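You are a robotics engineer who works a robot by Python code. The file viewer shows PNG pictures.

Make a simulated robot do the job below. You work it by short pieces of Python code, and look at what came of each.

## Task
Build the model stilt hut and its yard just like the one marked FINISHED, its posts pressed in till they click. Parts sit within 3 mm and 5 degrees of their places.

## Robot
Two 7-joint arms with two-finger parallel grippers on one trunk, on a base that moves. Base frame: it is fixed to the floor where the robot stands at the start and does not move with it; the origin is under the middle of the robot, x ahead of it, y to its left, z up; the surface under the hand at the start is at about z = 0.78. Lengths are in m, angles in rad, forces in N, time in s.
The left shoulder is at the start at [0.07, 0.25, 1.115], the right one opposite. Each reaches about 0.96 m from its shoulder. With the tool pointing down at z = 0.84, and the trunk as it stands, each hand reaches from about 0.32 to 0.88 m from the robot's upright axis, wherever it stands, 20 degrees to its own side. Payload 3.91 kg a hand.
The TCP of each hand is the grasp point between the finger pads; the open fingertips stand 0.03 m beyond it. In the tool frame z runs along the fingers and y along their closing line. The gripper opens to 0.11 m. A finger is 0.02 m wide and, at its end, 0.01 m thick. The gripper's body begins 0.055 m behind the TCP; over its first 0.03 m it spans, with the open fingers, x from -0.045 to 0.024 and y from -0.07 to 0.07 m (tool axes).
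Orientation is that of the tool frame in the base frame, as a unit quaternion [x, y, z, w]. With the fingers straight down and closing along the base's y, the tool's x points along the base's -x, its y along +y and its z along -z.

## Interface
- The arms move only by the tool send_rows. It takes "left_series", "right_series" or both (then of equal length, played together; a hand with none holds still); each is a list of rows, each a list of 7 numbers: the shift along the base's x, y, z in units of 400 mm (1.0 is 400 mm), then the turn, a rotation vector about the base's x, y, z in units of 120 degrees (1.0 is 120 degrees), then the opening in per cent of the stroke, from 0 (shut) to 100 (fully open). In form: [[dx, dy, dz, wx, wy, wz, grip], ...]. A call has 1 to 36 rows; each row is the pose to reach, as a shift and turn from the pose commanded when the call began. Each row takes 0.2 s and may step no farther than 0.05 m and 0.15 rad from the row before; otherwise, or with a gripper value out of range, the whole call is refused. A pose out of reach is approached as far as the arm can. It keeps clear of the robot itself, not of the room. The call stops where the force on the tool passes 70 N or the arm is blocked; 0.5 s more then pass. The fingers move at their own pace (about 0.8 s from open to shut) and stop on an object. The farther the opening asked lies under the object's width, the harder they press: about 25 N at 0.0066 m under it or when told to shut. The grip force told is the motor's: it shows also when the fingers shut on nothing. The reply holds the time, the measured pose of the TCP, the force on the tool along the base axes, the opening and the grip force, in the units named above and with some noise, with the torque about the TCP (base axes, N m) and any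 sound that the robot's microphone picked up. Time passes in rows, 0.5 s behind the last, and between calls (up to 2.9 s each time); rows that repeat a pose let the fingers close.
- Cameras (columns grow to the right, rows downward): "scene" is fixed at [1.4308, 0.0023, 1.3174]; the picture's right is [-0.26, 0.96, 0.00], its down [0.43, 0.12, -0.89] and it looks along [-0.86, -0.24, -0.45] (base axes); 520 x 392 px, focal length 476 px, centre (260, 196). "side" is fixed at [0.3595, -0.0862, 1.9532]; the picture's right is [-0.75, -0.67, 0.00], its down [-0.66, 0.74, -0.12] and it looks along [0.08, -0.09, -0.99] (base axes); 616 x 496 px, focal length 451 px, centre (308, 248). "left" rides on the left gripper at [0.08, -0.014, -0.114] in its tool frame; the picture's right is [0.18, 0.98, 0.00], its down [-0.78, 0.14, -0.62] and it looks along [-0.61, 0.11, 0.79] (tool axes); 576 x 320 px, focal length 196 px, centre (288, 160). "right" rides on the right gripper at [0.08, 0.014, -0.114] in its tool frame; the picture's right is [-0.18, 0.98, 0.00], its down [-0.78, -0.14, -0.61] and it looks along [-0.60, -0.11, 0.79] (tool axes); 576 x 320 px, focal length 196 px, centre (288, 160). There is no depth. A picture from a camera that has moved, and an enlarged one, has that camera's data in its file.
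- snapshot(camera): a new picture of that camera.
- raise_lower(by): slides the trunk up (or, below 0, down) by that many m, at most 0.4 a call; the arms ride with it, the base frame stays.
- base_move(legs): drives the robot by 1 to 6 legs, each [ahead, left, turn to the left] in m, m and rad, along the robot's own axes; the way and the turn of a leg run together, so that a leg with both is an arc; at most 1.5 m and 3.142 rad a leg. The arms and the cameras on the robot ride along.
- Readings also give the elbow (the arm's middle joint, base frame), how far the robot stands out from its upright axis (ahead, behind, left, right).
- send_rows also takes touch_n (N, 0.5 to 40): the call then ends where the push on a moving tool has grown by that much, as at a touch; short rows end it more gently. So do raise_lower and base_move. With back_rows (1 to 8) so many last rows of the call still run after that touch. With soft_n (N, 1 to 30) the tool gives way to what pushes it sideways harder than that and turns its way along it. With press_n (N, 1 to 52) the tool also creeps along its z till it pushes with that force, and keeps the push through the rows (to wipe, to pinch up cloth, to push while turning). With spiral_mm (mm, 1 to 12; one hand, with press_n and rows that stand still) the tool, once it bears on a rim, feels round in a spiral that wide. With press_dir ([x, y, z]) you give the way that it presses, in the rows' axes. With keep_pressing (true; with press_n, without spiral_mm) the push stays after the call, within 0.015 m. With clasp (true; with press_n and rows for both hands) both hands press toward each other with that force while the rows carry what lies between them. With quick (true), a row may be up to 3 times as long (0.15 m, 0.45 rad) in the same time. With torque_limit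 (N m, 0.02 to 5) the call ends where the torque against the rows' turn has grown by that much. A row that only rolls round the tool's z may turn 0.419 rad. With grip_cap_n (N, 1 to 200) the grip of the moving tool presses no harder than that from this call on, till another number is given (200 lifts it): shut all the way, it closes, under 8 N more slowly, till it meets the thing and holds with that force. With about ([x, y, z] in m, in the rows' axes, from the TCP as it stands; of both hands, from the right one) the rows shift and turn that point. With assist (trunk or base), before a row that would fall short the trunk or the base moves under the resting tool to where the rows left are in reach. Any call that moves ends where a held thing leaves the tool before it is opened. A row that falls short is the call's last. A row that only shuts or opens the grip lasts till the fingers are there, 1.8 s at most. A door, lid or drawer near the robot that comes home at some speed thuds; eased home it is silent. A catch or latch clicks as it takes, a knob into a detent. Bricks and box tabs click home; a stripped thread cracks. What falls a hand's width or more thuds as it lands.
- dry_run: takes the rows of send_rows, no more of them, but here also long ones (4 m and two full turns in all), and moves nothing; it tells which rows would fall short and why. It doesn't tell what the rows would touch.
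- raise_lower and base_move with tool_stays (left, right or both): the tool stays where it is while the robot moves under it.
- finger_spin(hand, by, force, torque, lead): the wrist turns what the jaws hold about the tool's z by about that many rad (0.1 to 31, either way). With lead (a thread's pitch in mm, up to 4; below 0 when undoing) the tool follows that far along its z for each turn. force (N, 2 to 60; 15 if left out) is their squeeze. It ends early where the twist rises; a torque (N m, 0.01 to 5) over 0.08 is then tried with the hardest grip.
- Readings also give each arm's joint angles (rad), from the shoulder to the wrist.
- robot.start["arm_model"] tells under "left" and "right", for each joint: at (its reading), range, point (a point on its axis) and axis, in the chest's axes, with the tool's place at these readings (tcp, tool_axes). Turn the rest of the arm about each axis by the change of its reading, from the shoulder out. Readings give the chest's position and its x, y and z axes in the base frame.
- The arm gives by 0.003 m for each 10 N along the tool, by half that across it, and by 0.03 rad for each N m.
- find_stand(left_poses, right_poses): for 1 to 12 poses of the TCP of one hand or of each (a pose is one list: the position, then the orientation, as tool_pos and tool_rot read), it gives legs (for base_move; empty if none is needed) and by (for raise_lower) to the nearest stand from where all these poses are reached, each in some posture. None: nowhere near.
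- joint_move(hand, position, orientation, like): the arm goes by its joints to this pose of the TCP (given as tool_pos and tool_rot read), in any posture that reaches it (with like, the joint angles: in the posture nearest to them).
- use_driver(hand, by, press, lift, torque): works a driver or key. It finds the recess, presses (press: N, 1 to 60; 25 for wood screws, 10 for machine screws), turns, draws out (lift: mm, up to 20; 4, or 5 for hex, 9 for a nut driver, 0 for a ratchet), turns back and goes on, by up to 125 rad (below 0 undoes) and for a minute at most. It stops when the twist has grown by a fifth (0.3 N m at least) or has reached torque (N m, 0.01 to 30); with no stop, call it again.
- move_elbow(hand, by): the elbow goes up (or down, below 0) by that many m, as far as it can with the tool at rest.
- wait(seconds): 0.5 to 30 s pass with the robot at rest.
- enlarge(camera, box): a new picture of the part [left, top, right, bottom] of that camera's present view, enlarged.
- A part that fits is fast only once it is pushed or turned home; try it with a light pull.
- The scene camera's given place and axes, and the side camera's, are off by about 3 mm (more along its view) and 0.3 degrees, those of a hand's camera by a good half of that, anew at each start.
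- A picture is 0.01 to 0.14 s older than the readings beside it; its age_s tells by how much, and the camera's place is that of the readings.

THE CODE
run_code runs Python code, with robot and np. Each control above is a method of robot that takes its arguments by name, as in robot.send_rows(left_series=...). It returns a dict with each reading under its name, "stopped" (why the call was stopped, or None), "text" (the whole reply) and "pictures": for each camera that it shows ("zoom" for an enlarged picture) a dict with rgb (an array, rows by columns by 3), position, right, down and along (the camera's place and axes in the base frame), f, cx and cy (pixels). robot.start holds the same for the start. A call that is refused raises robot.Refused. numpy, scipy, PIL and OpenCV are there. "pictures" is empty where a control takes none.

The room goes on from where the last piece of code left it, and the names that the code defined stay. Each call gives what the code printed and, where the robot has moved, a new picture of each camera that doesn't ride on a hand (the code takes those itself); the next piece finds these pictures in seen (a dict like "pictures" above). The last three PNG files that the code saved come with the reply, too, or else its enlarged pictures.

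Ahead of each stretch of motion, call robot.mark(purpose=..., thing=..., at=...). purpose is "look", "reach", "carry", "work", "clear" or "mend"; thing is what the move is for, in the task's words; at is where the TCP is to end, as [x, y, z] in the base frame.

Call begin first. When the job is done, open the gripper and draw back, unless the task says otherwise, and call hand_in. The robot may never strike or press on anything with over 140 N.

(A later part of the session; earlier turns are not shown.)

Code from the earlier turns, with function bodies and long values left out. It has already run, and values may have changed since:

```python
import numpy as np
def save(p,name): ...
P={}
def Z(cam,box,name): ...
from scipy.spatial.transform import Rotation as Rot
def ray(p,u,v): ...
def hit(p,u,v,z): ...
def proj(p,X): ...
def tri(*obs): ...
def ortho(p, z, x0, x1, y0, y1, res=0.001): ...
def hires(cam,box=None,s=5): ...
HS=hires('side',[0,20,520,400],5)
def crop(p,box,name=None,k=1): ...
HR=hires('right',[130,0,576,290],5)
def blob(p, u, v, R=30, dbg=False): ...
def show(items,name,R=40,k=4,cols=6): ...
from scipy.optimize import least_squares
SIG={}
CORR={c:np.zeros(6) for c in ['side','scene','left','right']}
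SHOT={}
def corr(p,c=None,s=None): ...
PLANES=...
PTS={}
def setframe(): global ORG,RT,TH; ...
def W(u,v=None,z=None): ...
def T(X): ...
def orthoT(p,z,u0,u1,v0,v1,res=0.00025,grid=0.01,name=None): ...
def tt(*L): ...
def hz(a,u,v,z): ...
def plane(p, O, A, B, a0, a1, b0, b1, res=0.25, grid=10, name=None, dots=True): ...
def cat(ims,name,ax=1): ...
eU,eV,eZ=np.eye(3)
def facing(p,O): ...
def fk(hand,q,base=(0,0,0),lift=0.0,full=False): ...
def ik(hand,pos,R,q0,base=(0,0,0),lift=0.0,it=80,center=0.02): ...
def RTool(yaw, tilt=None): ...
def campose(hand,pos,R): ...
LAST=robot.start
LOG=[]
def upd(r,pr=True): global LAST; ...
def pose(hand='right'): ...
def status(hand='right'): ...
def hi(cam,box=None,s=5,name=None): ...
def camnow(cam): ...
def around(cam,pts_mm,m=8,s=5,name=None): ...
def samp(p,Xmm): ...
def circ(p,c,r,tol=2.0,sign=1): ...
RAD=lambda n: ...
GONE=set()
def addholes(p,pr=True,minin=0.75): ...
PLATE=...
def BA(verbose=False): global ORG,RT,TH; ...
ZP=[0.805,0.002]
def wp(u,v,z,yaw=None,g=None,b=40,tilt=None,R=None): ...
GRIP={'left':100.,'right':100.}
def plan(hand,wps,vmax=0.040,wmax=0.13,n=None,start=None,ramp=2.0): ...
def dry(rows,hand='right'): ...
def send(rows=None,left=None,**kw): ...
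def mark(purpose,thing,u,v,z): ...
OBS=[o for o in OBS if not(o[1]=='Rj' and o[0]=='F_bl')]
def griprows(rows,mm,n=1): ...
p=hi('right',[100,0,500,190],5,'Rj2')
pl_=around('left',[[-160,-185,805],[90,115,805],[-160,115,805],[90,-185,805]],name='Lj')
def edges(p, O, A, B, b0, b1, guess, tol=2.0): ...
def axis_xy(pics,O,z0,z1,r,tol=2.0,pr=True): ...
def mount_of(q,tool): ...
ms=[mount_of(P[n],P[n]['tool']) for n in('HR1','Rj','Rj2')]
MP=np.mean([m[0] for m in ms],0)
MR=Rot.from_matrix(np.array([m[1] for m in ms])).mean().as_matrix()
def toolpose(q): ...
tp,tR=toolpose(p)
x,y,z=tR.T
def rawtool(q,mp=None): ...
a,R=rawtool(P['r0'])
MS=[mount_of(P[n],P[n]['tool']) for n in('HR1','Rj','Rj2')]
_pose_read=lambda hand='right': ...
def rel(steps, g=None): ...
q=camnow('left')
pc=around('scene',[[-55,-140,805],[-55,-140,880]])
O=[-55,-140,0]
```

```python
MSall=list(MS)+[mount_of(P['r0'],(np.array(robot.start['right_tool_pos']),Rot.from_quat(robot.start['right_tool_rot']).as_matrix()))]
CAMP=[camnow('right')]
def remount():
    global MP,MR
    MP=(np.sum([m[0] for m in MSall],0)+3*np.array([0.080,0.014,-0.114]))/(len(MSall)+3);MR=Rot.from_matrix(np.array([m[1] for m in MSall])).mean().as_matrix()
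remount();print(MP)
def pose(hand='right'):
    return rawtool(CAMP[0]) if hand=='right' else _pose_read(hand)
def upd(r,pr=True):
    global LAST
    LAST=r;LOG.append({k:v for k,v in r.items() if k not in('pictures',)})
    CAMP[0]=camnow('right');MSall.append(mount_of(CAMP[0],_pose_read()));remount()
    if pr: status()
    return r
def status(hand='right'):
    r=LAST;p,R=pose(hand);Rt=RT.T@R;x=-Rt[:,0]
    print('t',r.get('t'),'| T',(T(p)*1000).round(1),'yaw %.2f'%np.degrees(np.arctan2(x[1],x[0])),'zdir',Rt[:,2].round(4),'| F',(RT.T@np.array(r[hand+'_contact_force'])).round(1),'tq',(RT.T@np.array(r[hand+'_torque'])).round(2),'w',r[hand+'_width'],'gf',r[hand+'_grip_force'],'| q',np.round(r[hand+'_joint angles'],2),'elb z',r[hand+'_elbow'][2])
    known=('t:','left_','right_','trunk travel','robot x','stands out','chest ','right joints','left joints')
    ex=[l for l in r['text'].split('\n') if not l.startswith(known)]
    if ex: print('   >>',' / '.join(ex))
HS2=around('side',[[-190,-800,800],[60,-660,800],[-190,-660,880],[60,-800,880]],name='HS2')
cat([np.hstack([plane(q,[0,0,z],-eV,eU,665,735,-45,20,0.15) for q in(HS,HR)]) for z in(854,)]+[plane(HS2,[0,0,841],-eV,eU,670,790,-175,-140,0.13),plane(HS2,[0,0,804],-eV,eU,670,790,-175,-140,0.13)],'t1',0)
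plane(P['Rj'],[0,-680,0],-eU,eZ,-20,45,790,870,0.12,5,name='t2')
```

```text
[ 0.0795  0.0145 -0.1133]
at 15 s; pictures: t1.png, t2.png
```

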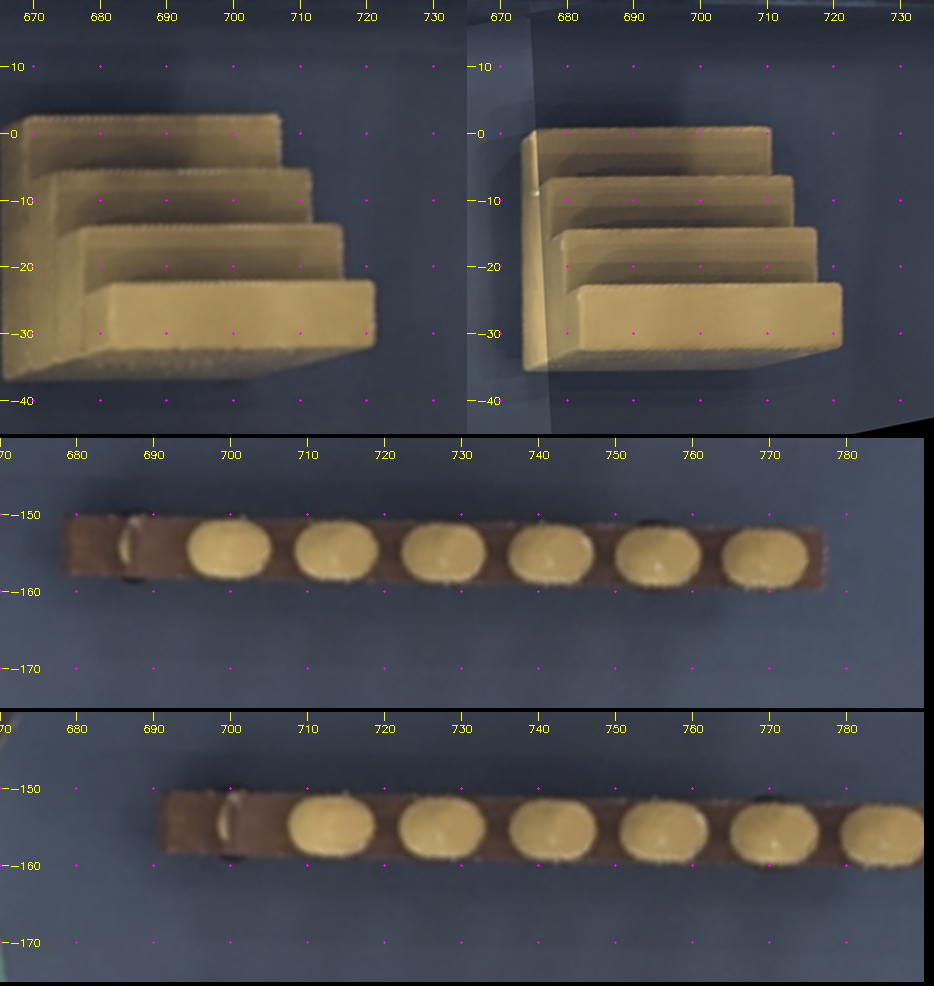

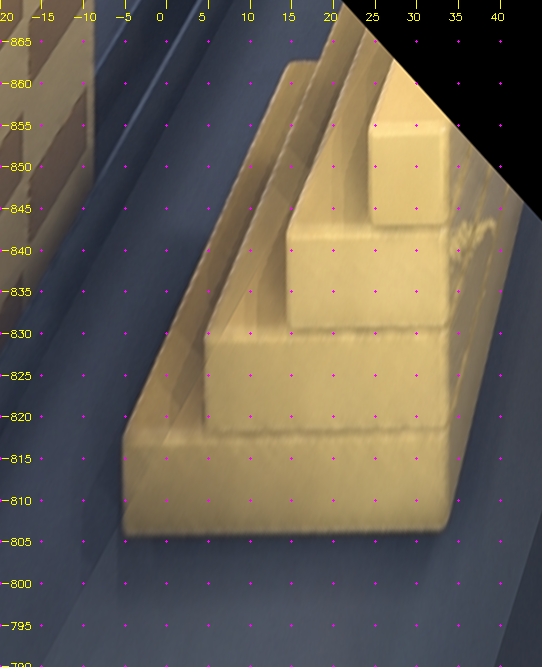

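```python
def cur(): 
    p_,R_=pose();return T(p_)*1000
send(rel([(0.5,0,-1.4)]))
c=cur()
mark('clear','jar',c[0],c[1],900)
send(rel([(0,0,0)],62))
mark('reach','stairs',-16,-702.8,845)
rows=plan('right',[wp(c[0],c[1],925,0,62,b=45),wp(-16,-702.8,935,-0.9,b=35),wp(-16,-702.8,895,-0.9)]);dry(rows)
send(rows)
p=hi('right',[130,0,430,150],5,'Rs');pc=around('scene',[[-55,-140,805],[-55,-140,880]]);O=[-55,-140,0]
cat([plane(p,[0,0,850.5],-eV,eU,665,735,-45,20,0.15),plane(pc,O,facing(pc,O),eZ,-40,40,790,880,0.15)],'t1');save(p,'t2.png')
```

```text
t 15.4 | T [ -54.3 -140.1  852.1] yaw -0.09 zdir [ 0.0027  0.0047 -1.    ] | F [ 2.2 -2.7  2.1] tq [-0.05 -0.02 -0.01] w 0.0345 gf 24.9 | q [ 1.3   0.61 -1.69  1.95 -1.9   1.4  -1.1 ] elb z 1.1125
t 16.0 | T [ -55.1 -139.2  851.9] yaw 0.05 zdir [ 0.002   0.0021 -1.    ] | F [ 0.  -0.3 -0.2] tq [ 0.   -0.03 -0.01] w 0.0624 gf 0.0 | q [ 1.3   0.61 -1.7   1.95 -1.9   1.4  -1.1 ] elb z 1.1132
19 rows: every row is in reach
t 20.3 | T [ -15.  -706.1  893.2] yaw -0.92 zdir [-0.0005  0.     -1.    ] | F [ 0.1 -0.7  0.5] tq [ 0.01  0.   -0.01] w 0.0624 gf 0.1 | q [ 1.3   2.23 -1.88  2.26 -1.79  1.06 -2.4 ] elb z 1.2683
at 20 s; pictures: scene, side, t1.png, t2.png
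```

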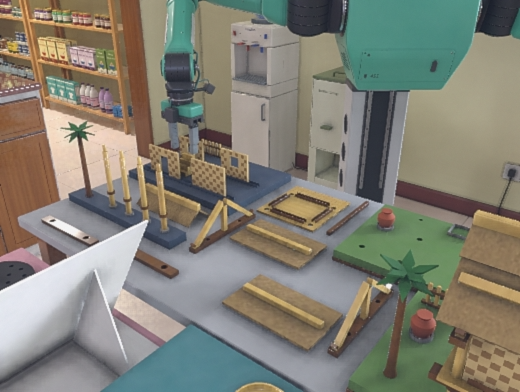

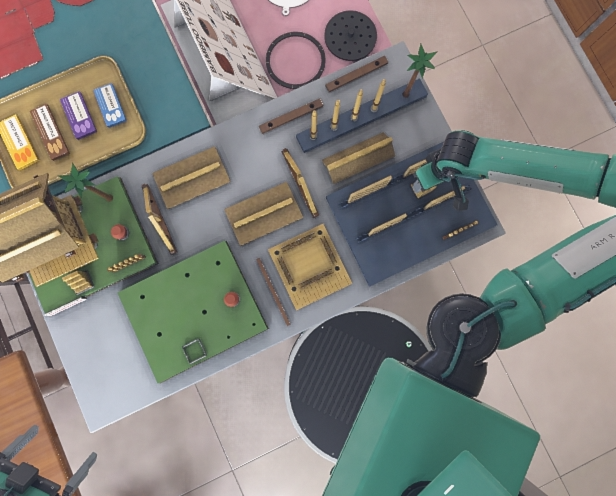

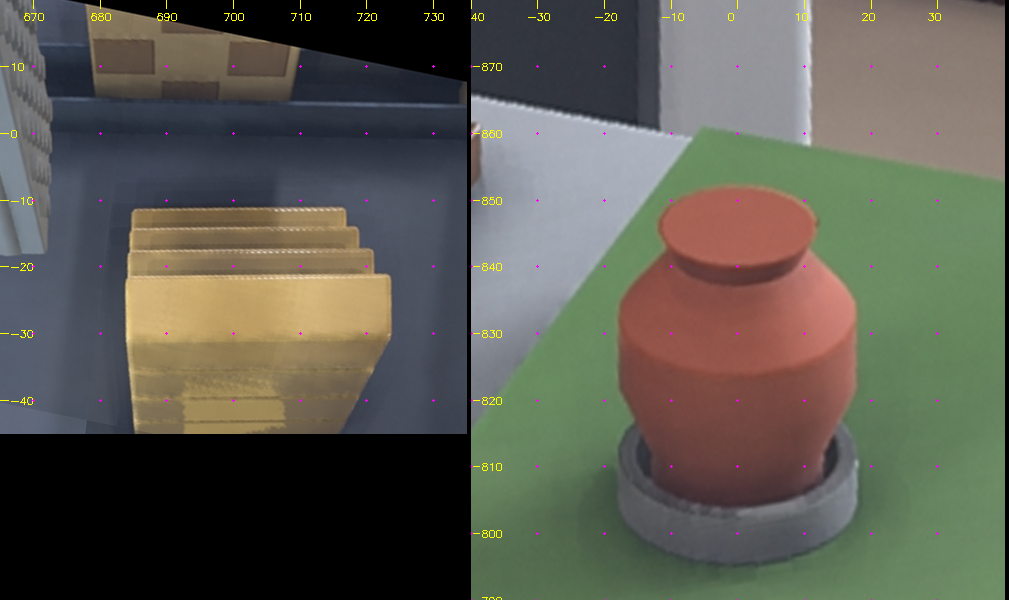

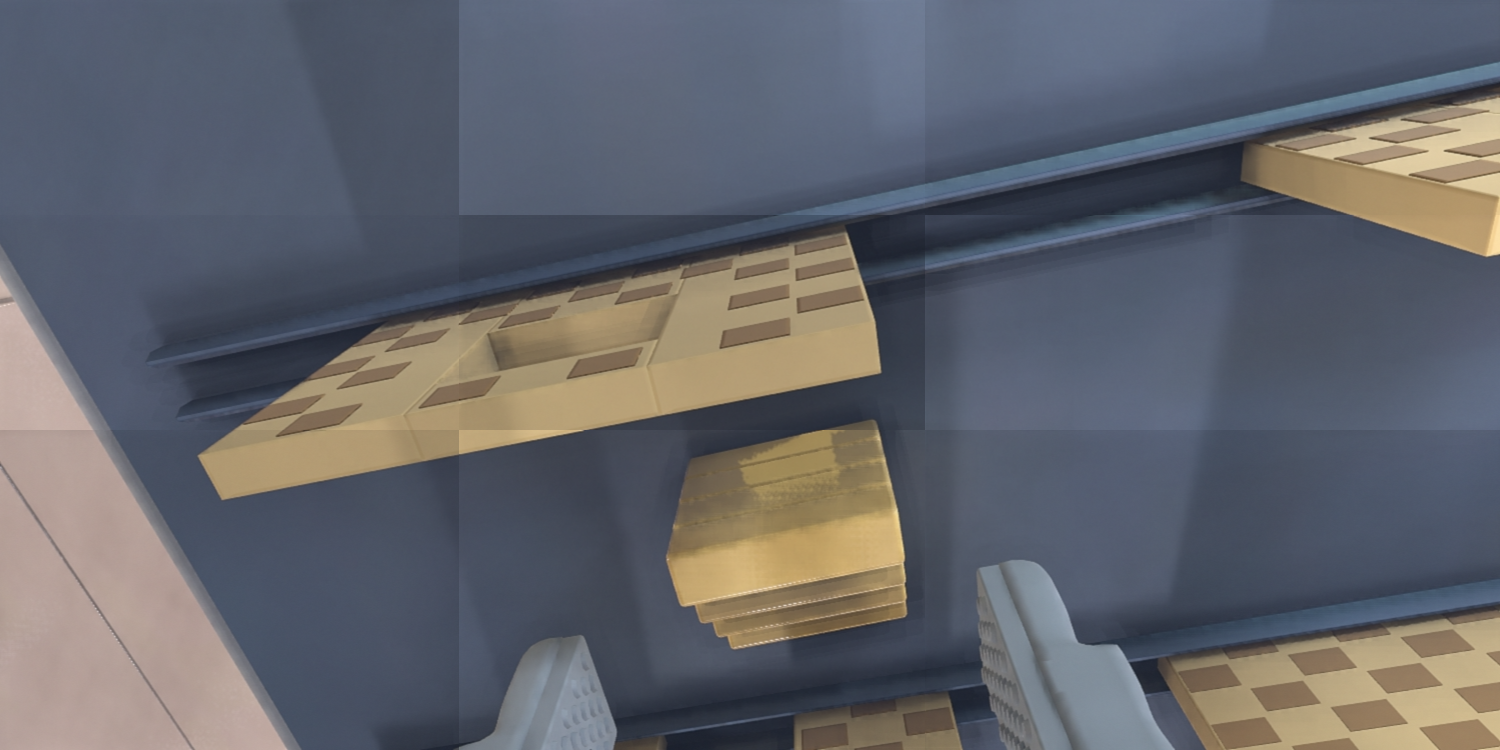

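```python
print(T(rawtool(p)[0])*1000,T(_pose_read()[0])*1000)
CAMP[0]=camnow('right');status();print(CAMP[0]['age_s'])
print(LAST['text'])
```

```text
[ -15.0013 -706.0662  893.1541] [ -15.0857 -705.3822  892.6   ]
t 20.3 | T [ -15.  -706.1  893.2] yaw -0.92 zdir [-0.0005  0.     -1.    ] | F [ 0.1 -0.7  0.5] tq [ 0.01  0.   -0.01] w 0.0624 gf 0.1 | q [ 1.3   2.23 -1.88  2.26 -1.79  1.06 -2.4 ] elb z 1.2683
0.03
t: 20.3
left_tool_pos: [0.5134, 0.4172, 1.1024]
left_tool_rot: [0.568, 0.781, -0.151, 0.21]
left_contact_force: [-0.4, -0.6, 0.0]
left_torque: [-0.02, -0.01, -0.01]
left_width: 0.1099
left_grip_force: 0.1
left_joint angles: [1.262, 0.911, -0.988, 1.67, 1.796, -1.557, -0.798]
left_elbow: [0.1488, 0.6217, 1.1423]
right_tool_pos: [0.3259, -0.509, 0.8926]
right_tool_rot: [0.198, 0.98, 0.0, -0.001]
right_contact_force: [-0.2, -0.7, 0.5]
right_torque: [0.01, 0.0, -0.01]
right_width: 0.0624
right_grip_force: 0.1
right_joint angles: [1.304, 2.231, -1.883, 2.258, -1.787, 1.063, -2.402]
right_elbow: [0.014, -0.5992, 1.2683]
right joints allow a turn about the tool's z of: [5.585, -0.524]
trunk travel left (down, up): [-0.643, 0.297]
robot x, y, heading: [0.0023, -0.0006, 0.281]
stands out: [0.68, 0.29, 0.64, 0.653]
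chest position: [0.0026, 0.0011, 1.2126]
chest axes: [[0.9603, 0.279, -0.0019], [-0.279, 0.9603, 0.0004], [0.0019, 0.0002, 1.0]]
at 20 s; pictures: none, as the robot has not moved
```

```python
mark('reach','stairs',-15.5,-703.3,845)
send(griprows(plan('right',[wp(-15.5,-703.3,845,-0.9)],vmax=0.025),0))
assert LAST['right_width']>0.03
c=cur()
mark('carry','stairs',-124,0,850)
rows=plan('right',[wp(c[0],c[1],945,-0.9,b=15),wp(-70,-350,950,-90,b=100),wp(-124,0,925,-180,b=35),wp(-124,0,868,-180)]);dry(rows)
zz=np.array([T(pose()[0]+np.array(r[:3])*0.4)*1000 for r in rows]);print(zz[:8].round())
```

```text
t 22.3 | T [ -16.5 -701.7  846.3] yaw -1.01 zdir [-0.0028  0.0002 -1.    ] | F [ 0.  -0.3 -0.4] tq [-0.04 -0.01  0.04] w 0.0396 gf 24.8 | q [ 1.33  2.14 -2.04  2.2  -1.89  0.96 -2.33] elb z 1.2545
30 rows: right hand would fall short: row 9, 10, 11, 12, 13, 14, 15, 16, 17, 18, 19 (row 9: joint 4 at its end (1 is at the shoulder); short by 0.026 m and 0.105 rad; another posture of the arm reaches the last pose; with assist the robot looks for a place from which the rows are in reach)
[[ -17. -702.  856.]
 [ -17. -702.  886.]
 [ -17. -702.  926.]
 [ -19. -685.  945.]
 [ -24. -656.  946.]
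 [ -28. -627.  946.]
 [ -32. -597.  946.]
 [ -37. -568.  947.]]
at 22 s; pictures: scene, side
```

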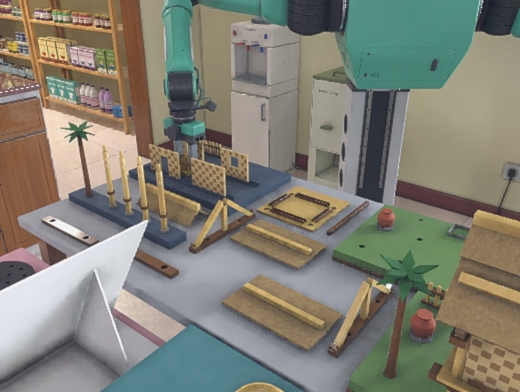

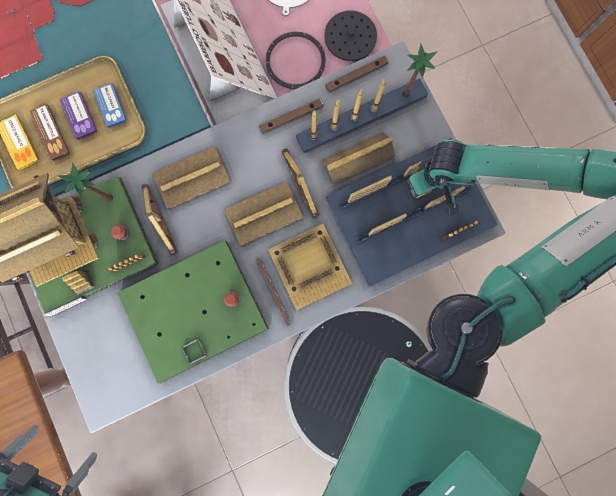

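```python
def ok(rows,hand='right'):
    t=robot.dry_run(**{hand+'_series':rows})['text']
    if t.strip()!='every row is in reach': print(len(rows),'rows:',t);return False
    return True
def go(wps,**kw):
    pk={k:kw.pop(k) for k in('vmax','wmax','n','ramp') if k in kw};g=kw.pop('then',None)
    rows=plan('right',wps,**pk)
    if g is not None: rows=griprows(rows,g)
    assert len(rows)<=36,len(rows)
    assert ok(rows),'not sent'
    return send(rows,**kw)
go([wp(c[0],c[1],942,-0.9,b=20),wp(45,-470,942,-58,b=150),wp(-124,0,925,-180,b=35),wp(-124,0,868,-180)],wmax=0.14)
p=hi('right',[60,0,520,190],5,'Rs2');addholes(p)
pl_=around('left',[[-160,-40,805],[-100,40,805],[-160,40,880],[-100,-40,880]],name='Ls')
ps=around('side',[[-160,-40,805],[-100,40,805],[-160,40,880],[-100,-40,880]])
save(crop(p,[0,0,2300,950],None,0.5),'t1.png');cat([pl_['rgb'],ps['rgb']],'t2')
```

```text
t 28.2 | T [-123.7    1.7  866.3] yaw -179.62 zdir [-0.0039 -0.0033 -1.    ] | F [-0.1 -0.2 -0.6] tq [-0.01  0.03  0.01] w 0.0396 gf 25.5 | q [ 1.24  0.22 -1.58  1.63 -1.9   1.51  2.08] elb z 1.0883
Rs2 right H_f1 d(0.59,-0.76) r4.44; H_f2 d(0.70,-0.50) r4.43; H_fl d(1.07,-0.30) r6.32
at 28 s; pictures: scene, side, t1.png, t2.png
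```

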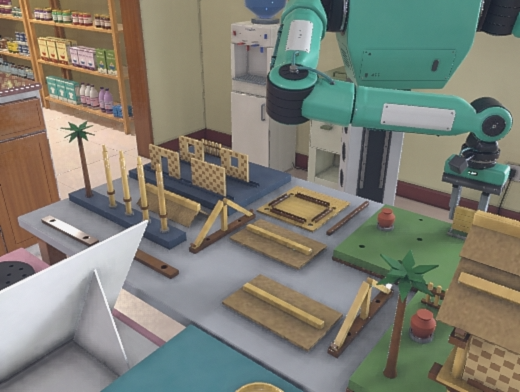

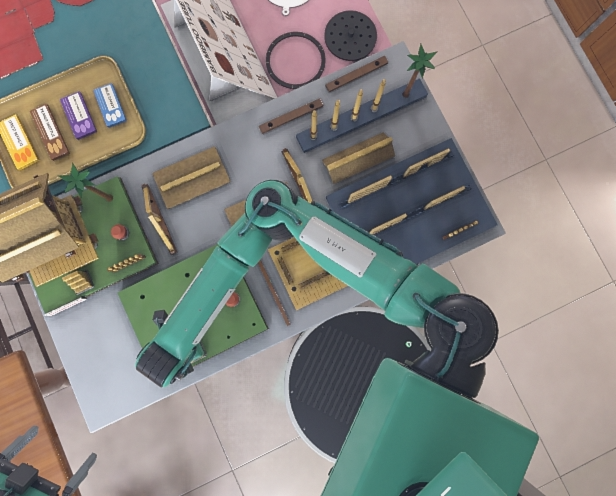

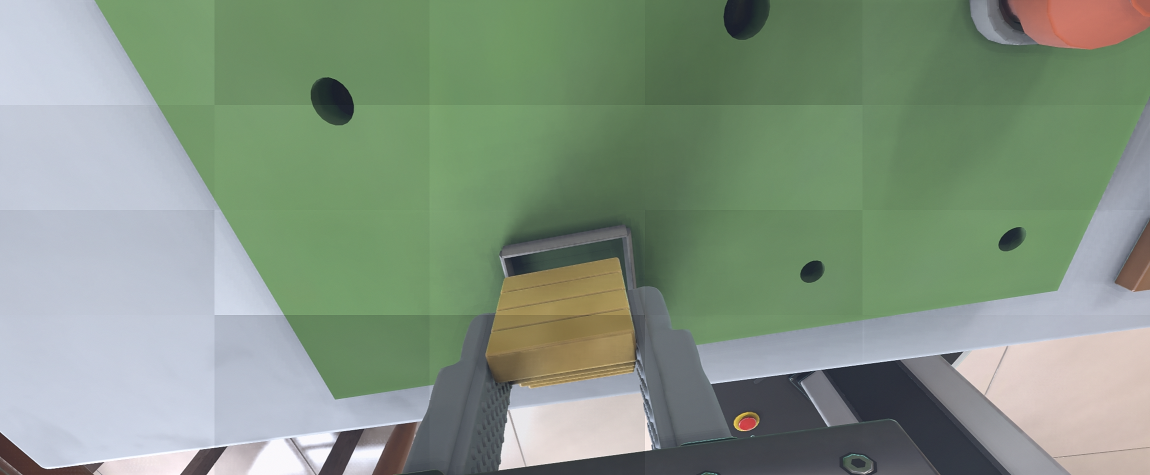

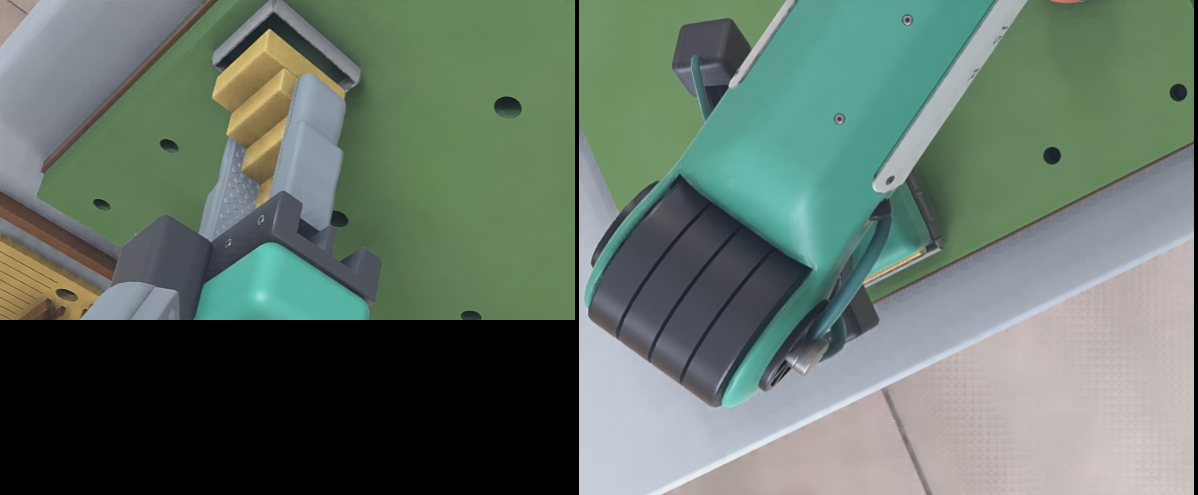

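```python
import inspect
SHOTSIG=np.array([.00015]*3+[.0004]*3)
def BA(verbose=False):
    global ORG,TH,RT
    names=sorted({o[0] for o in OBS});cams=list(CORR);shots=sorted({P[o[1]].get('shot') for o in OBS}-{None})
    X0=[PTS[n] for n in names]
    x0=np.concatenate([np.concatenate([CORR[c] for c in cams]),np.concatenate([SHOT.get(s,np.zeros(6)) for s in shots]),np.ravel(X0),[ORG[0],ORG[1],TH]])
    nc=len(cams)*6;ns=len(shots)*6;ix={n:i for i,n in enumerate(names)}
    bypic={}
    for i,o in enumerate(OBS): bypic.setdefault(o[1],[]).append(i)
    idx={pn:[ix[OBS[i][0]] for i in I] for pn,I in bypic.items()}
    sg=np.array([SIG.get((o[0],o[1]),0.6) for o in OBS]);uv=np.array([o[2:4] for o in OBS])
    pl=[[ix[n] for n in names if g(n)] for g in PLANES.values()];pi=[ix[n] for n in PLATE];pv=np.array(list(PLATE.values()))/1000
    cache={}
    def f(x,raw=False):
        C=dict(zip(cams,x[:nc].reshape(-1,6)));S=dict(zip(shots,x[nc:nc+ns].reshape(-1,6)));X=x[nc+ns:-3].reshape(-1,3)
        e=np.zeros((len(OBS),2))
        for pn,I in bypic.items():
            p=P[pn];d=C[p['cam']]+S.get(p.get('shot'),0);key=(pn,d.tobytes())
            if key not in cache: cache[key]=corr(p,d,np.zeros(6))
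            e[I]=proj(cache[key],X[idx[pn]])-uv[I]
        if raw: return e
        r=[(e/sg[:,None]).ravel()]
        for c in cams: r.append(C[c]/(np.array([.003,.003,.005,.005,.005,.005]) if c in('side','scene') else np.array([.0016,.0016,.0025,.003,.003,.003])))
        for s in shots: r.append(S[s]/SHOTSIG)
        for I in pl:
            if len(I)>1: z=X[I,2];r.append((z-z.mean())/0.0001)
        c,s=np.cos(x[-1]),np.sin(x[-1]);r.append(((X[pi,:2]-x[-3:-1]-pv@np.array([[c,s],[-s,c]]))/0.00003).ravel())
        r.append([(X[pi,2].mean()-ZP[0])/ZP[1]])
        return np.concatenate(r)
    s=least_squares(f,x0,x_scale=1e-3,loss='soft_l1',f_scale=2.0,max_nfev=25);x=s.x
    CORR.update(zip(cams,x[:nc].reshape(-1,6)));SHOT.update(zip(shots,x[nc:nc+ns].reshape(-1,6)));PTS.update(zip(names,x[nc+ns:-3].reshape(-1,3)))
    ORG=np.r_[x[-3:-1],0];TH=x[-1];RT=Rot.from_euler('z',TH).as_matrix()
    e=f(x,True);sd=np.sqrt(np.diag(np.linalg.inv(s.jac.T@s.jac)))
    print('BA rms %.2f'%np.sqrt((e**2).mean()),'ORG',(ORG*1000).round(2),'sd',(sd[-3:-1]*1000).round(2),'TH %.3f'%np.degrees(TH),'plate z %.2f'%(PTS['H_bl'][2]*1000),'right',(CORR['right'][:3]*1000).round(2),np.degrees(CORR['right'][3:]).round(3))
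    for i,o in enumerate(OBS):
        if np.linalg.norm(e[i])>3*sg[i]: print(' out',i,o[0],o[1],e[i])
    if verbose: print('; '.join('%s %s'%(n,(T(PTS[n])*1000).round(1)) for n in names))
ZP=[0.805,0.0005]
BA()
for s,v in SHOT.items(): print(s,(v[:3]*1000).round(2),np.degrees(v[3:]).round(3))
status();print(MP)
cat([plane(p,[0,0,z],-eV,eU,-30,30,-135,-90,0.1,5) for z in(813,820)],'t1')
plane(pl_,[0,0,820],-eV,eU,-35,35,-165,-95,0.12,5,'t2')
```

```text
BA rms 0.25 ORG [603.35 139.39   0.  ] sd [0.12 0.13] TH -21.918 plate z 805.31 right [ 0.12  0.13 -0.42] [0.09  0.09  0.282]
L0 [-0.38 -0.08 -0.05] [ 0.012 -0.067 -0.031]
R0 [ 0.03  0.06 -0.05] [ 0.004 -0.015  0.048]
left3.1 [0.14 0.18 0.03] [-0.037  0.023  0.008]
right3.1 [-0.01  0.02 -0.04] [-0.007  0.031 -0.008]
left13.3 [ 0.11 -0.09  0.02] [0.021 0.019 0.019]
right13.3 [ 0.03 -0.13 -0.06] [ 0.012 -0.008  0.001]
right7.3 [-0.07  0.05  0.07] [-0.007 -0.01   0.   ]
right28.2 [0.02 0.   0.08] [-0.001  0.009 -0.025]
t 28.2 | T [-124.2    1.9  866.3] yaw -179.60 zdir [-0.0039 -0.0033 -1.    ] | F [-0.1 -0.2 -0.6] tq [-0.01  0.03  0.01] w 0.0396 gf 25.5 | q [ 1.24  0.22 -1.58  1.63 -1.9   1.51  2.08] elb z 1.0883
[ 0.0795  0.0144 -0.1134]
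at 28 s; pictures: t1.png, t2.png
```

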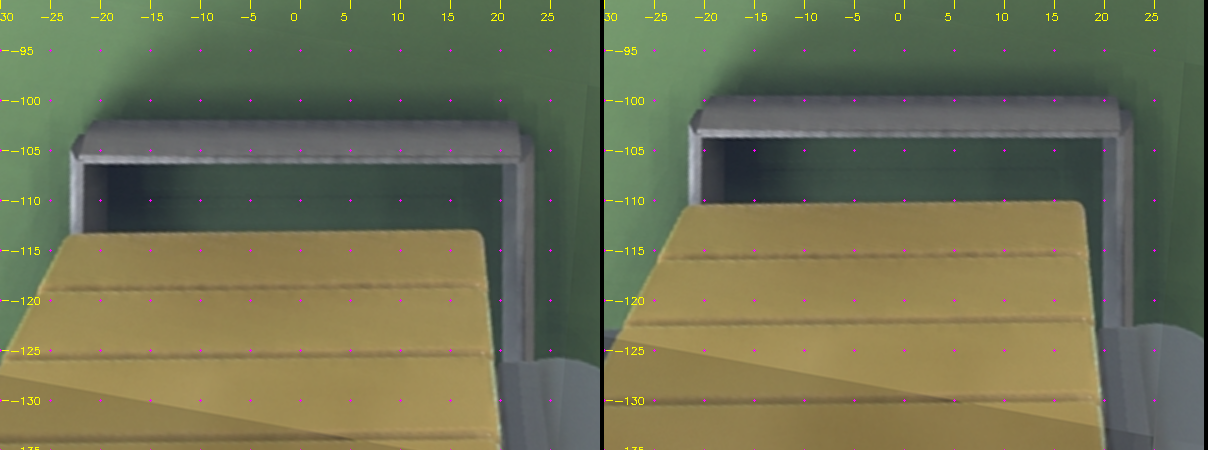

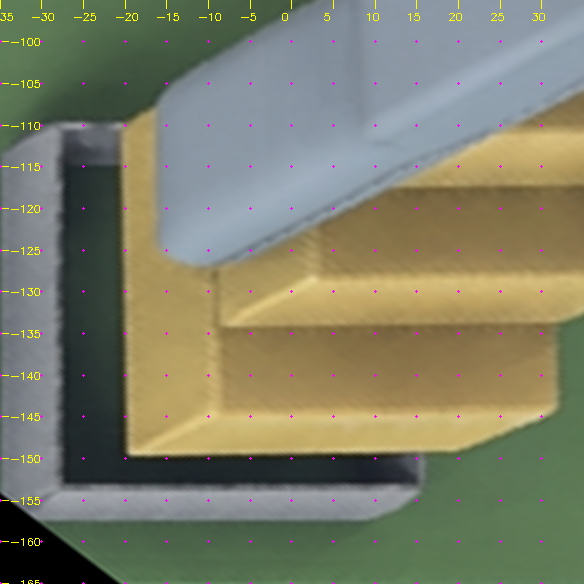

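```python
def lower(du,dv,dz,rot=(0,0,0),first=4,step=5,**kw):
    zs=[-first]+list(np.arange(-first-step,dz,-step))+[dz]
    return send(rel([(du*(0.8 if i==0 else 1),dv*(0.8 if i==0 else 1),z,*rot) for i,z in enumerate(zs)]),**kw)
lower(1.9,-1.8,-17.5,(0.15,-0.2,-0.35),first=3,step=4,touch_n=4)
p=hi('right',[160,20,420,190],5);pl_=around('left',[[-160,-40,805],[-100,40,805],[-160,40,880],[-100,-40,880]])
cat([plane(p,[0,0,813],-eV,eU,-30,30,-135,-90,0.1,5),plane(pl_,[0,0,813],-eV,eU,-35,35,-165,-95,0.12,5)],'t1')
```

```text
t 29.9 | T [-122.3   -0.6  850.7] yaw 179.94 zdir [ 0.0042  0.0011 -1.    ] | F [-0.5  0.4  0.2] tq [-0.04  0.02  0.03] w 0.0396 gf 25.2 | q [ 1.22  0.23 -1.59  1.62 -1.92  1.49  2.08] elb z 1.0797
   >> stopped in row 5 (right hand): the force on the tool changed by as much as was asked; the commanded pose now lies on the row's line, as far along as the tool got
at 30 s; pictures: scene, side, t1.png
```

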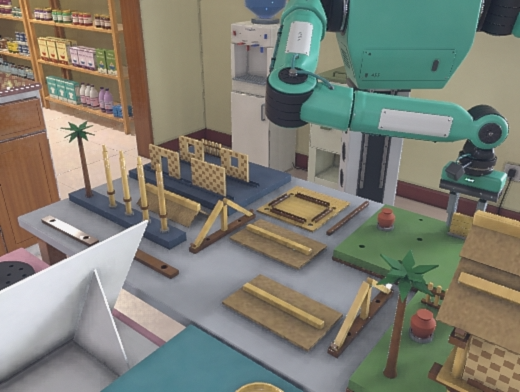

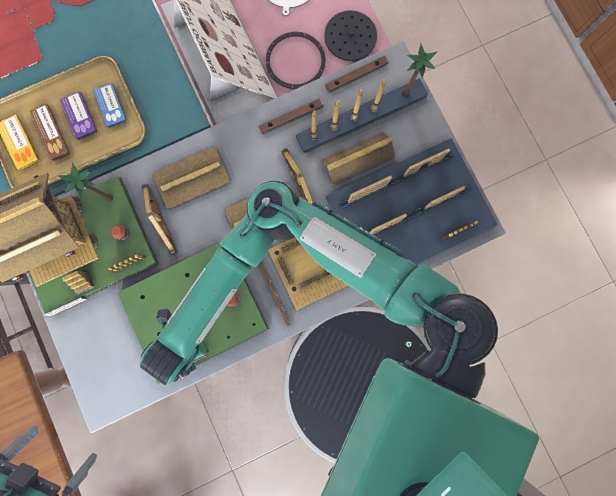

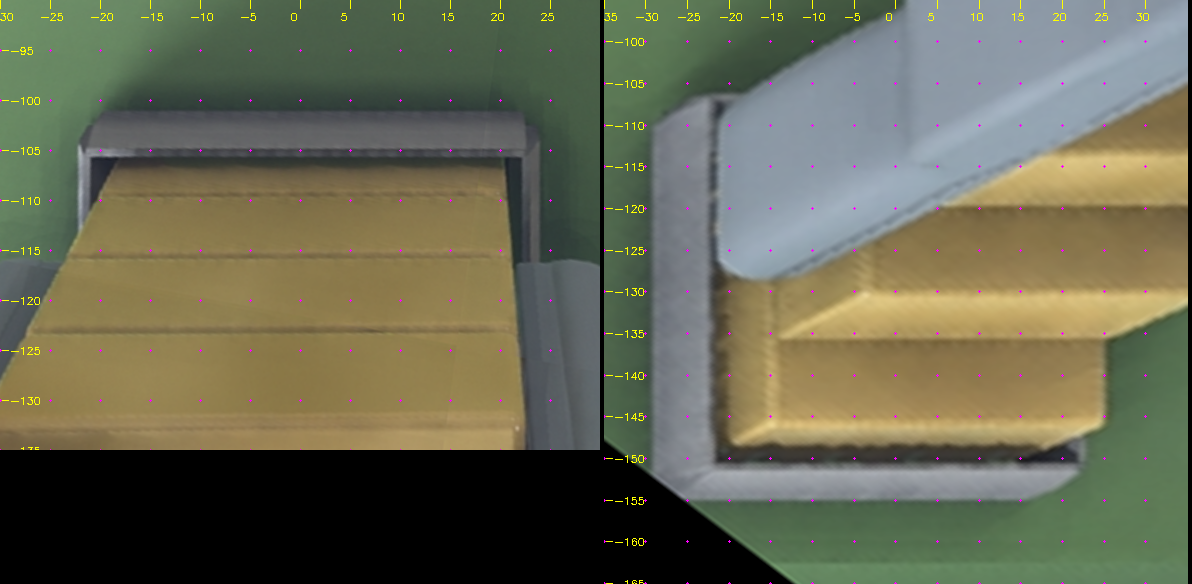

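```python
c=cur()
mark('clear','stairs',c[0],c[1],900)
send(rel([(0,0,0)],58))
POSTS=[(238.6,-513.4),(237.5,-573.5),(236.4,-633.5),(235.4,-693.5)]
mark('reach','post',*POSTS[0],904)
go([wp(c[0],c[1],935,-180,58,b=35),wp(*POSTS[0],1030,-90,34,b=35),wp(*POSTS[0],950,-90)])
p=hi('right',[60,0,520,200],5,'Rp1');addholes(p)
pc=around('scene',[[*POSTS[0],790],[*POSTS[0],1030]],m=25)
ps=around('side',[[-160,-40,805],[-100,40,805]])
save(crop(p,[0,0,2300,1000],None,0.5),'t1.png');save(pc,'t2.png');plane(ps,[0,0,856],-eV,eU,-35,35,-165,-95,0.12,5,'t3')
print(axis_xy([p,pc],[*POSTS[0],0],860,900,6))
```

```text
t 30.6 | T [-122.2   -0.6  850.8] yaw 179.93 zdir [ 0.0043 -0.0002 -1.    ] | F [-0.1 -0.   0.3] tq [0. 0. 0.] w 0.0578 gf 0.1 | q [ 1.22  0.23 -1.59  1.62 -1.92  1.49  2.08] elb z 1.0797
t 35.9 | T [ 239.1 -514.2  949.6] yaw -90.15 zdir [-0.0032 -0.0041 -1.    ] | F [1.3 1.1 0.9] tq [0.   0.04 0.01] w 0.0335 gf 0.0 | q [ 1.23  1.48 -1.4   1.7  -1.62  1.41 -0.68] elb z 1.2028
Rp1 right B2_l d(2.47,-0.19) r6.83; F_br d(2.54,-0.52) r6.77; B1_r d(2.25,-0.05) r6.82
    right [-0.98  0.2 ] [-7.85  4.3 ] mid -1.77 width 12.15
    scene [-0.77  0.64] [-5.9  6.2] mid 0.15 width 12.10
[ 241.038  -510.2528]
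at 36 s; pictures: scene, side, t1.png, t2.png, t3.png
```

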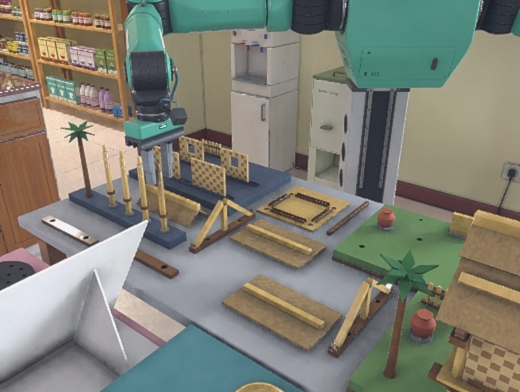

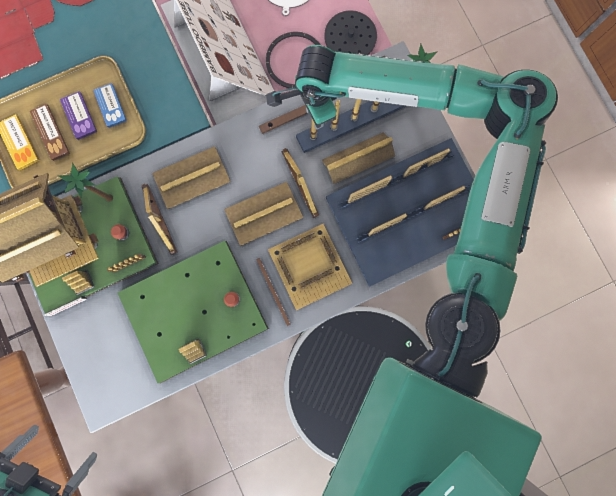

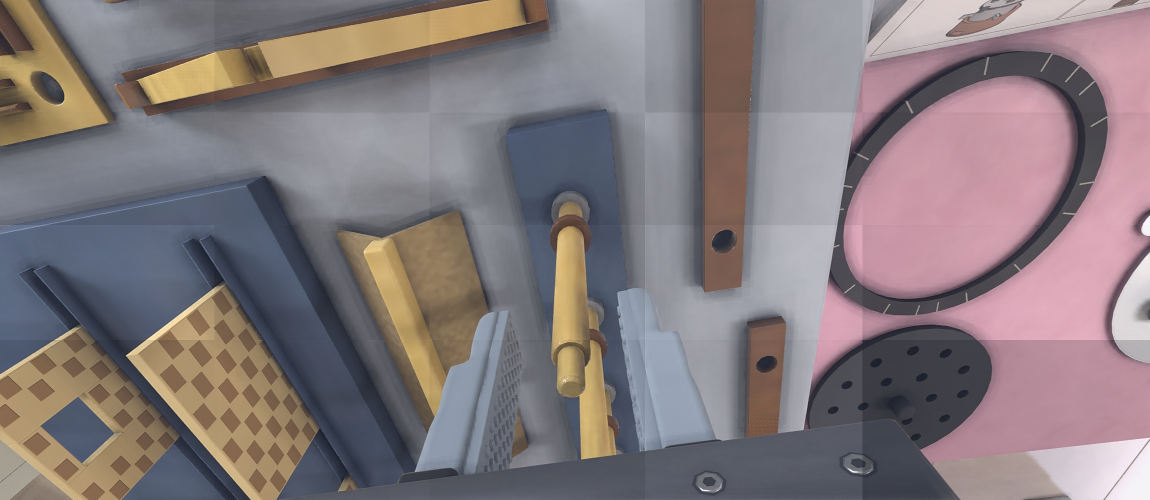

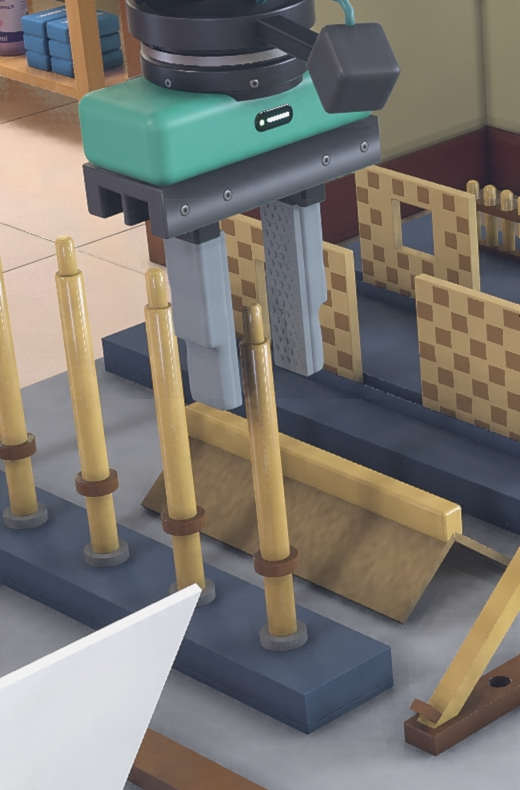

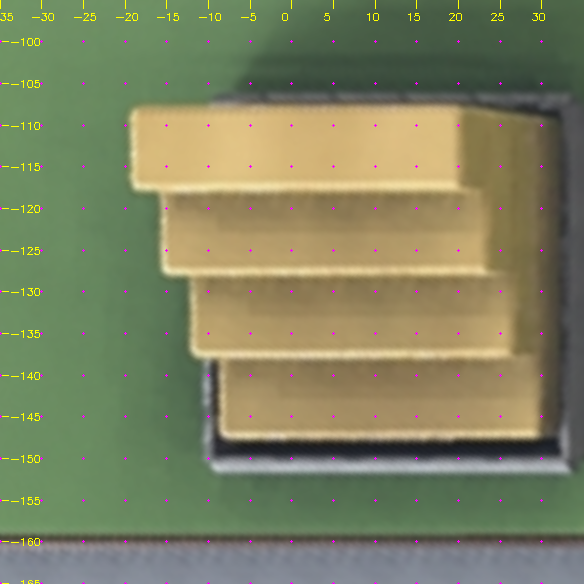

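```python
OBS=[o for o in OBS if o[1]!='Rp1']
q=camnow('right');print(q['position'],q['along'],q['age_s']);print(CAMP[0]['position'],CAMP[0]['along'],CAMP[0]['age_s']);print(p['position'],p['along'],p['age_s'])
p2=hi('right',[60,0,520,200],5,'Rp1b');addholes(p2);OBS=[o for o in OBS if o[1]!='Rp1b']
print(np.abs(p2['rgb'].astype(int)-p['rgb']).mean())
tp,tR=toolpose(p2);x,y,z=tR.T
plane(p2,tp+10*x,y,-z,-45,45,-45,30,0.1,5,'t1')
print(LAST['text'])
```

```text
[ 0.6772 -0.3583  1.0624] [-0.3326 -0.5224 -0.7852] 0.017
[ 0.6772 -0.3583  1.0624] [-0.3326 -0.5224 -0.7852] 0.017
[ 0.6772 -0.3583  1.0624] [-0.3326 -0.5224 -0.7852] 0.017
Rp1b right B2_l d(2.48,-0.19) r6.82; F_br d(2.54,-0.52) r6.76; B1_r d(2.26,-0.06) r6.83
5.7622286956521735
t: 35.9
left_tool_pos: [0.5137, 0.4177, 1.1019]
left_tool_rot: [0.568, 0.781, -0.151, 0.21]
left_contact_force: [-0.8, 0.4, 0.2]
left_torque: [-0.03, 0.02, -0.03]
left_width: 0.1099
left_grip_force: 0.2
left_joint angles: [1.251, 0.916, -0.99, 1.677, 1.792, -1.546, -0.801]
left_elbow: [0.1476, 0.6192, 1.1487]
right_tool_pos: [0.6322, -0.4254, 0.9508]
right_tool_rot: [0.83, 0.558, -0.003, -0.001]
right_contact_force: [1.6, 0.5, 0.9]
right_torque: [0.02, 0.04, 0.01]
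right_width: 0.0335
right_grip_force: 0.0
right_joint angles: [1.23, 1.477, -1.4, 1.7, -1.625, 1.41, -0.677]
right_elbow: [0.3013, -0.5834, 1.2028]
right joints allow a turn about the tool's z of: [3.665, -2.269]
trunk travel left (down, up): [-0.651, 0.289]
robot x, y, heading: [0.0022, -0.0007, 0.281]
stands out: [0.68, 0.29, 0.641, 0.71]
chest position: [0.0054, 0.0002, 1.2175]
chest axes: [[0.9602, 0.2791, -0.0032], [-0.2791, 0.9602, 0.0007], [0.0033, 0.0002, 1.0]]
at 36 s; pictures: t1.png
```

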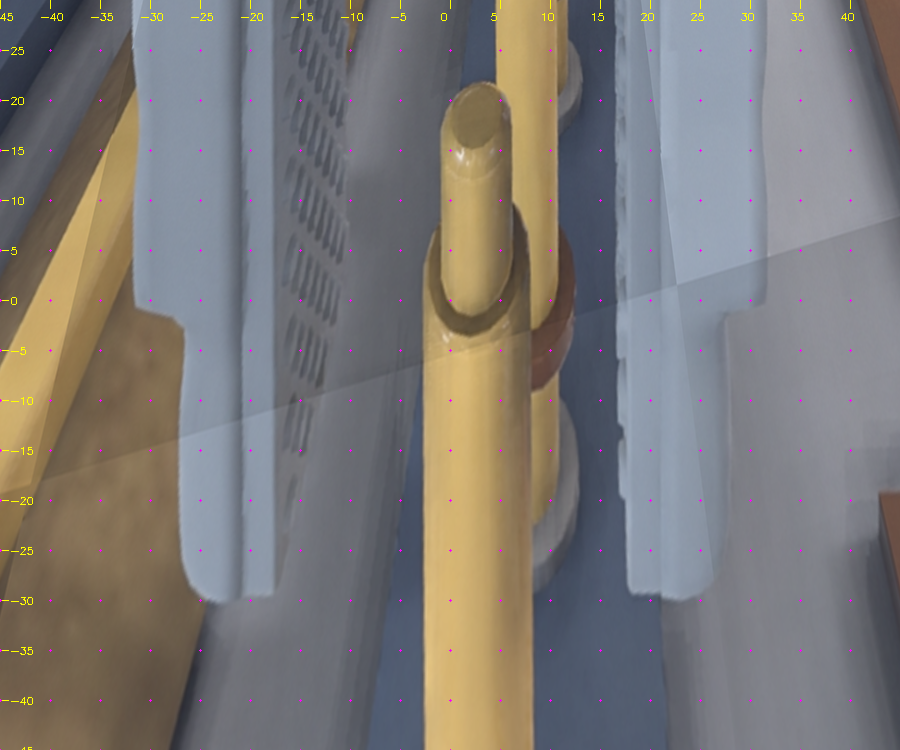

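```python
for m in MSall: print((m[0]*1000).round(1),np.degrees(Rot.from_matrix(m[1]@MR.T).as_rotvec()).round(2))
print(np.array([L['left_tool_pos'] for L in LOG[2:]])*1000)
def resect(q,pts,prior=None,pr=True):
    # pts: list of (T mm xyz, uv); solves this picture's own small pose error
    X=W(np.array([a for a,b in pts])/1000);uv=np.array([b for a,b in pts]);prior=np.array([.001]*3+[.005]*3) if prior is None else prior
    s=least_squares(lambda d:np.r_[((proj(corr(q,None,d),X)-uv)/0.5).ravel(),d/prior],np.zeros(6),x_scale=1e-3,loss='soft_l1',f_scale=2)
    SHOT[q['shot']]=s.x
    if pr:
        tp,tR=toolpose(q);print('resect n',len(pts),'rms %.2f'%np.sqrt((s.fun[:-6]**2).mean()*.25),'d',(s.x[:3]*1000).round(2),np.degrees(s.x[3:]).round(3),'-> tool',tp.round(2),'yaw %.2f'%np.degrees(np.arctan2(-tR[1,0],-tR[0,0])),'zdir',tR[:,2])
def landmarks(q,extra=(),minin=0.7,tol=2.0,skip=()):
    out=[]
    L=[(T(PTS[n])*1000,RAD(n),1,n) for n in PTS if RAD(n) and n not in GONE and n not in skip]+[(np.array(a,float),r,sg,'x') for a,r,sg in extra]
    c=corr(q)
    for X,r,sg,n in L:
        if (W(X/1000)-c['position'])@c['along']<0.03: continue
        uv=proj(c,W(X/1000))
        if not(10<uv[0]<q['rgb'].shape[1]-10 and 10<uv[1]<q['rgb'].shape[0]-10): continue
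        f=circ(q,X,r,tol,sg)
        if f is not None and f[2]>minin and abs(f[1]-r)<0.5: out.append((X,proj(c,W(f[0]/1000))))
    return out
resect(p2,landmarks(p2,tol=3))
```

```text
[  78.7   15.1 -112.3] [ 0.07 -0.02  0.16]
[  80.3   13.3 -113.2] [-0.08  0.03 -0.12]
[  78.1   15.  -113.4] [-0.05  0.08 -0.  ]
[  80.4   15.8 -113.7] [-0.    0.08  0.14]
[  78.2   15.  -112.1] [ 0.19  0.03 -0.11]
[  80.4   15.9 -113.6] [0.02 0.07 0.12]
[  79.3   14.4 -114.4] [0.04 0.02 0.1 ]
[  79.6   13.8 -113.9] [-0.   -0.06  0.01]
[  79.4   12.7 -112.3] [ 0.09 -0.07 -0.14]
[  79.5   13.5 -113.2] [-0.01 -0.   -0.03]
[  80.9   15.7 -112.2] [-0.1  -0.06 -0.02]
[  81.    15.7 -112.1] [-0.07 -0.09 -0.02]
[  78.7   15.8 -112. ] [-0.1  -0.01 -0.1 ]
[[ 513.7  417.4 1103.3]
 [ 514.2  417.9 1103. ]
 [ 513.6  418.8 1102.4]
 [ 513.7  418.6 1102.4]
 [ 513.6  418.6 1102.5]
 [ 513.6  419.  1102.3]
 [ 513.4  417.2 1102.4]
 [ 513.5  417.1 1102.5]
 [ 513.7  418.7 1101.5]
 [ 513.6  419.1 1101.2]
 [ 513.6  419.  1101.3]
 [ 513.7  417.7 1101.9]]
resect n 3 rms 0.04 d [-0.76 -0.09  0.25] [-0.061 -0.248 -0.05 ] -> tool [ 237.72 -514.18  949.46] yaw -90.27 zdir [-0.0073 -0.0044 -1.    ]
at 36 s; pictures: none, as the robot has not moved
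```

```python
def tiltfix(zd): return np.degrees([-zd[1],zd[0]])
def approach(d,rot=(0,0,0),n=None,g=None):
    # smooth short move: sideways part early, height eased
    d=np.array(d,float);n=n or max(3,int(np.ceil(np.linalg.norm(d)/16))+1);t=np.arange(1,n+1)/n;s=t*t*(3-2*t);e=np.minimum(1,s*1.8)
    return rel([(d[0]*a,d[1]*a,d[2]*b,*(np.array(rot)*a)) for a,b in zip(e,s)],g)
mark('reach','post',*POSTS[0],905)
send(griprows(approach((1.0,0.7,-44.5),(*tiltfix([-0.005,-0.004]),0.2)),0))
assert LAST['right_width']>0.007
```

```text
t 37.6 | T [ 240.1 -511.9  905.3] yaw -89.83 zdir [-0.0008  0.0015 -1.    ] | F [-0.6 -0.8 -0.7] tq [0.04 0.04 0.  ] w 0.0115 gf 24.9 | q [ 1.16  1.45 -1.43  1.66 -1.65  1.31 -0.68] elb z 1.1933
at 38 s; pictures: scene, side
```

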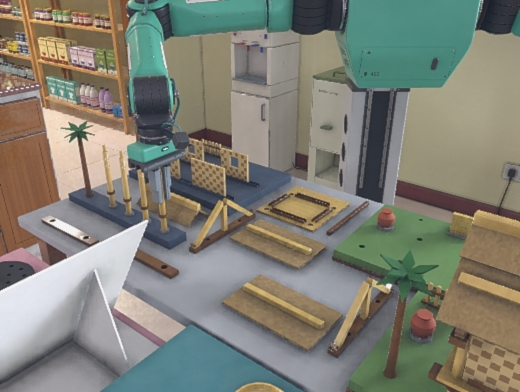

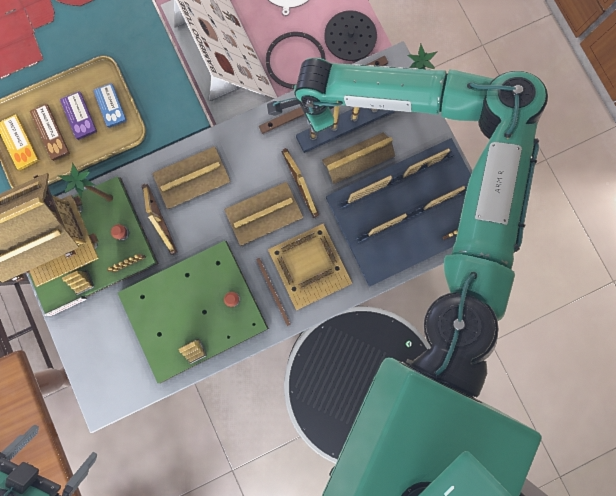

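```python
mark('carry','post',52,62,910)
r=send(rel([(0,0,3),(0,0,8),(0,0,13),(0,0,18),(0,0,23)]),touch_n=6)
if not r['stopped']:
    c=cur()
    go([wp(c[0],c[1],1015,-90,b=30),wp(52,62,1005,-90,b=45),wp(52,62,936,-90)])
    p=hi('right',[60,0,520,200],5)
    pl_=around('left',[[-60,-70,805],[60,70,805],[-60,70,805],[52,62,960],[60,-70,805]],s=6);pc=around('scene',[[52,62,800],[52,62,960]],m=15)
    save(crop(p,[0,0,2300,1000],None,0.5),'t1.png');cat([pl_['rgb'],pc['rgb']],'t2')
```

```text
t 39.0 | T [ 238.4 -512.   929.3] yaw -89.68 zdir [-0.0014 -0.0002 -1.    ] | F [-1.1  0.3  0.6] tq [ 0.   -0.01 -0.01] w 0.0114 gf 25.0 | q [ 1.19  1.46 -1.4   1.69 -1.64  1.36 -0.68] elb z 1.1975
t 44.3 | T [ 51.2  61.4 935.7] yaw -90.31 zdir [ 0.0004  0.0013 -1.    ] | F [-0.9  0.2  0.4] tq [ 0.03  0.02 -0.01] w 0.0114 gf 24.6 | q [ 1.36  0.19 -1.44  1.15 -1.8   1.56  0.04] elb z 1.1369
at 44 s; pictures: scene, side, t1.png, t2.png
```

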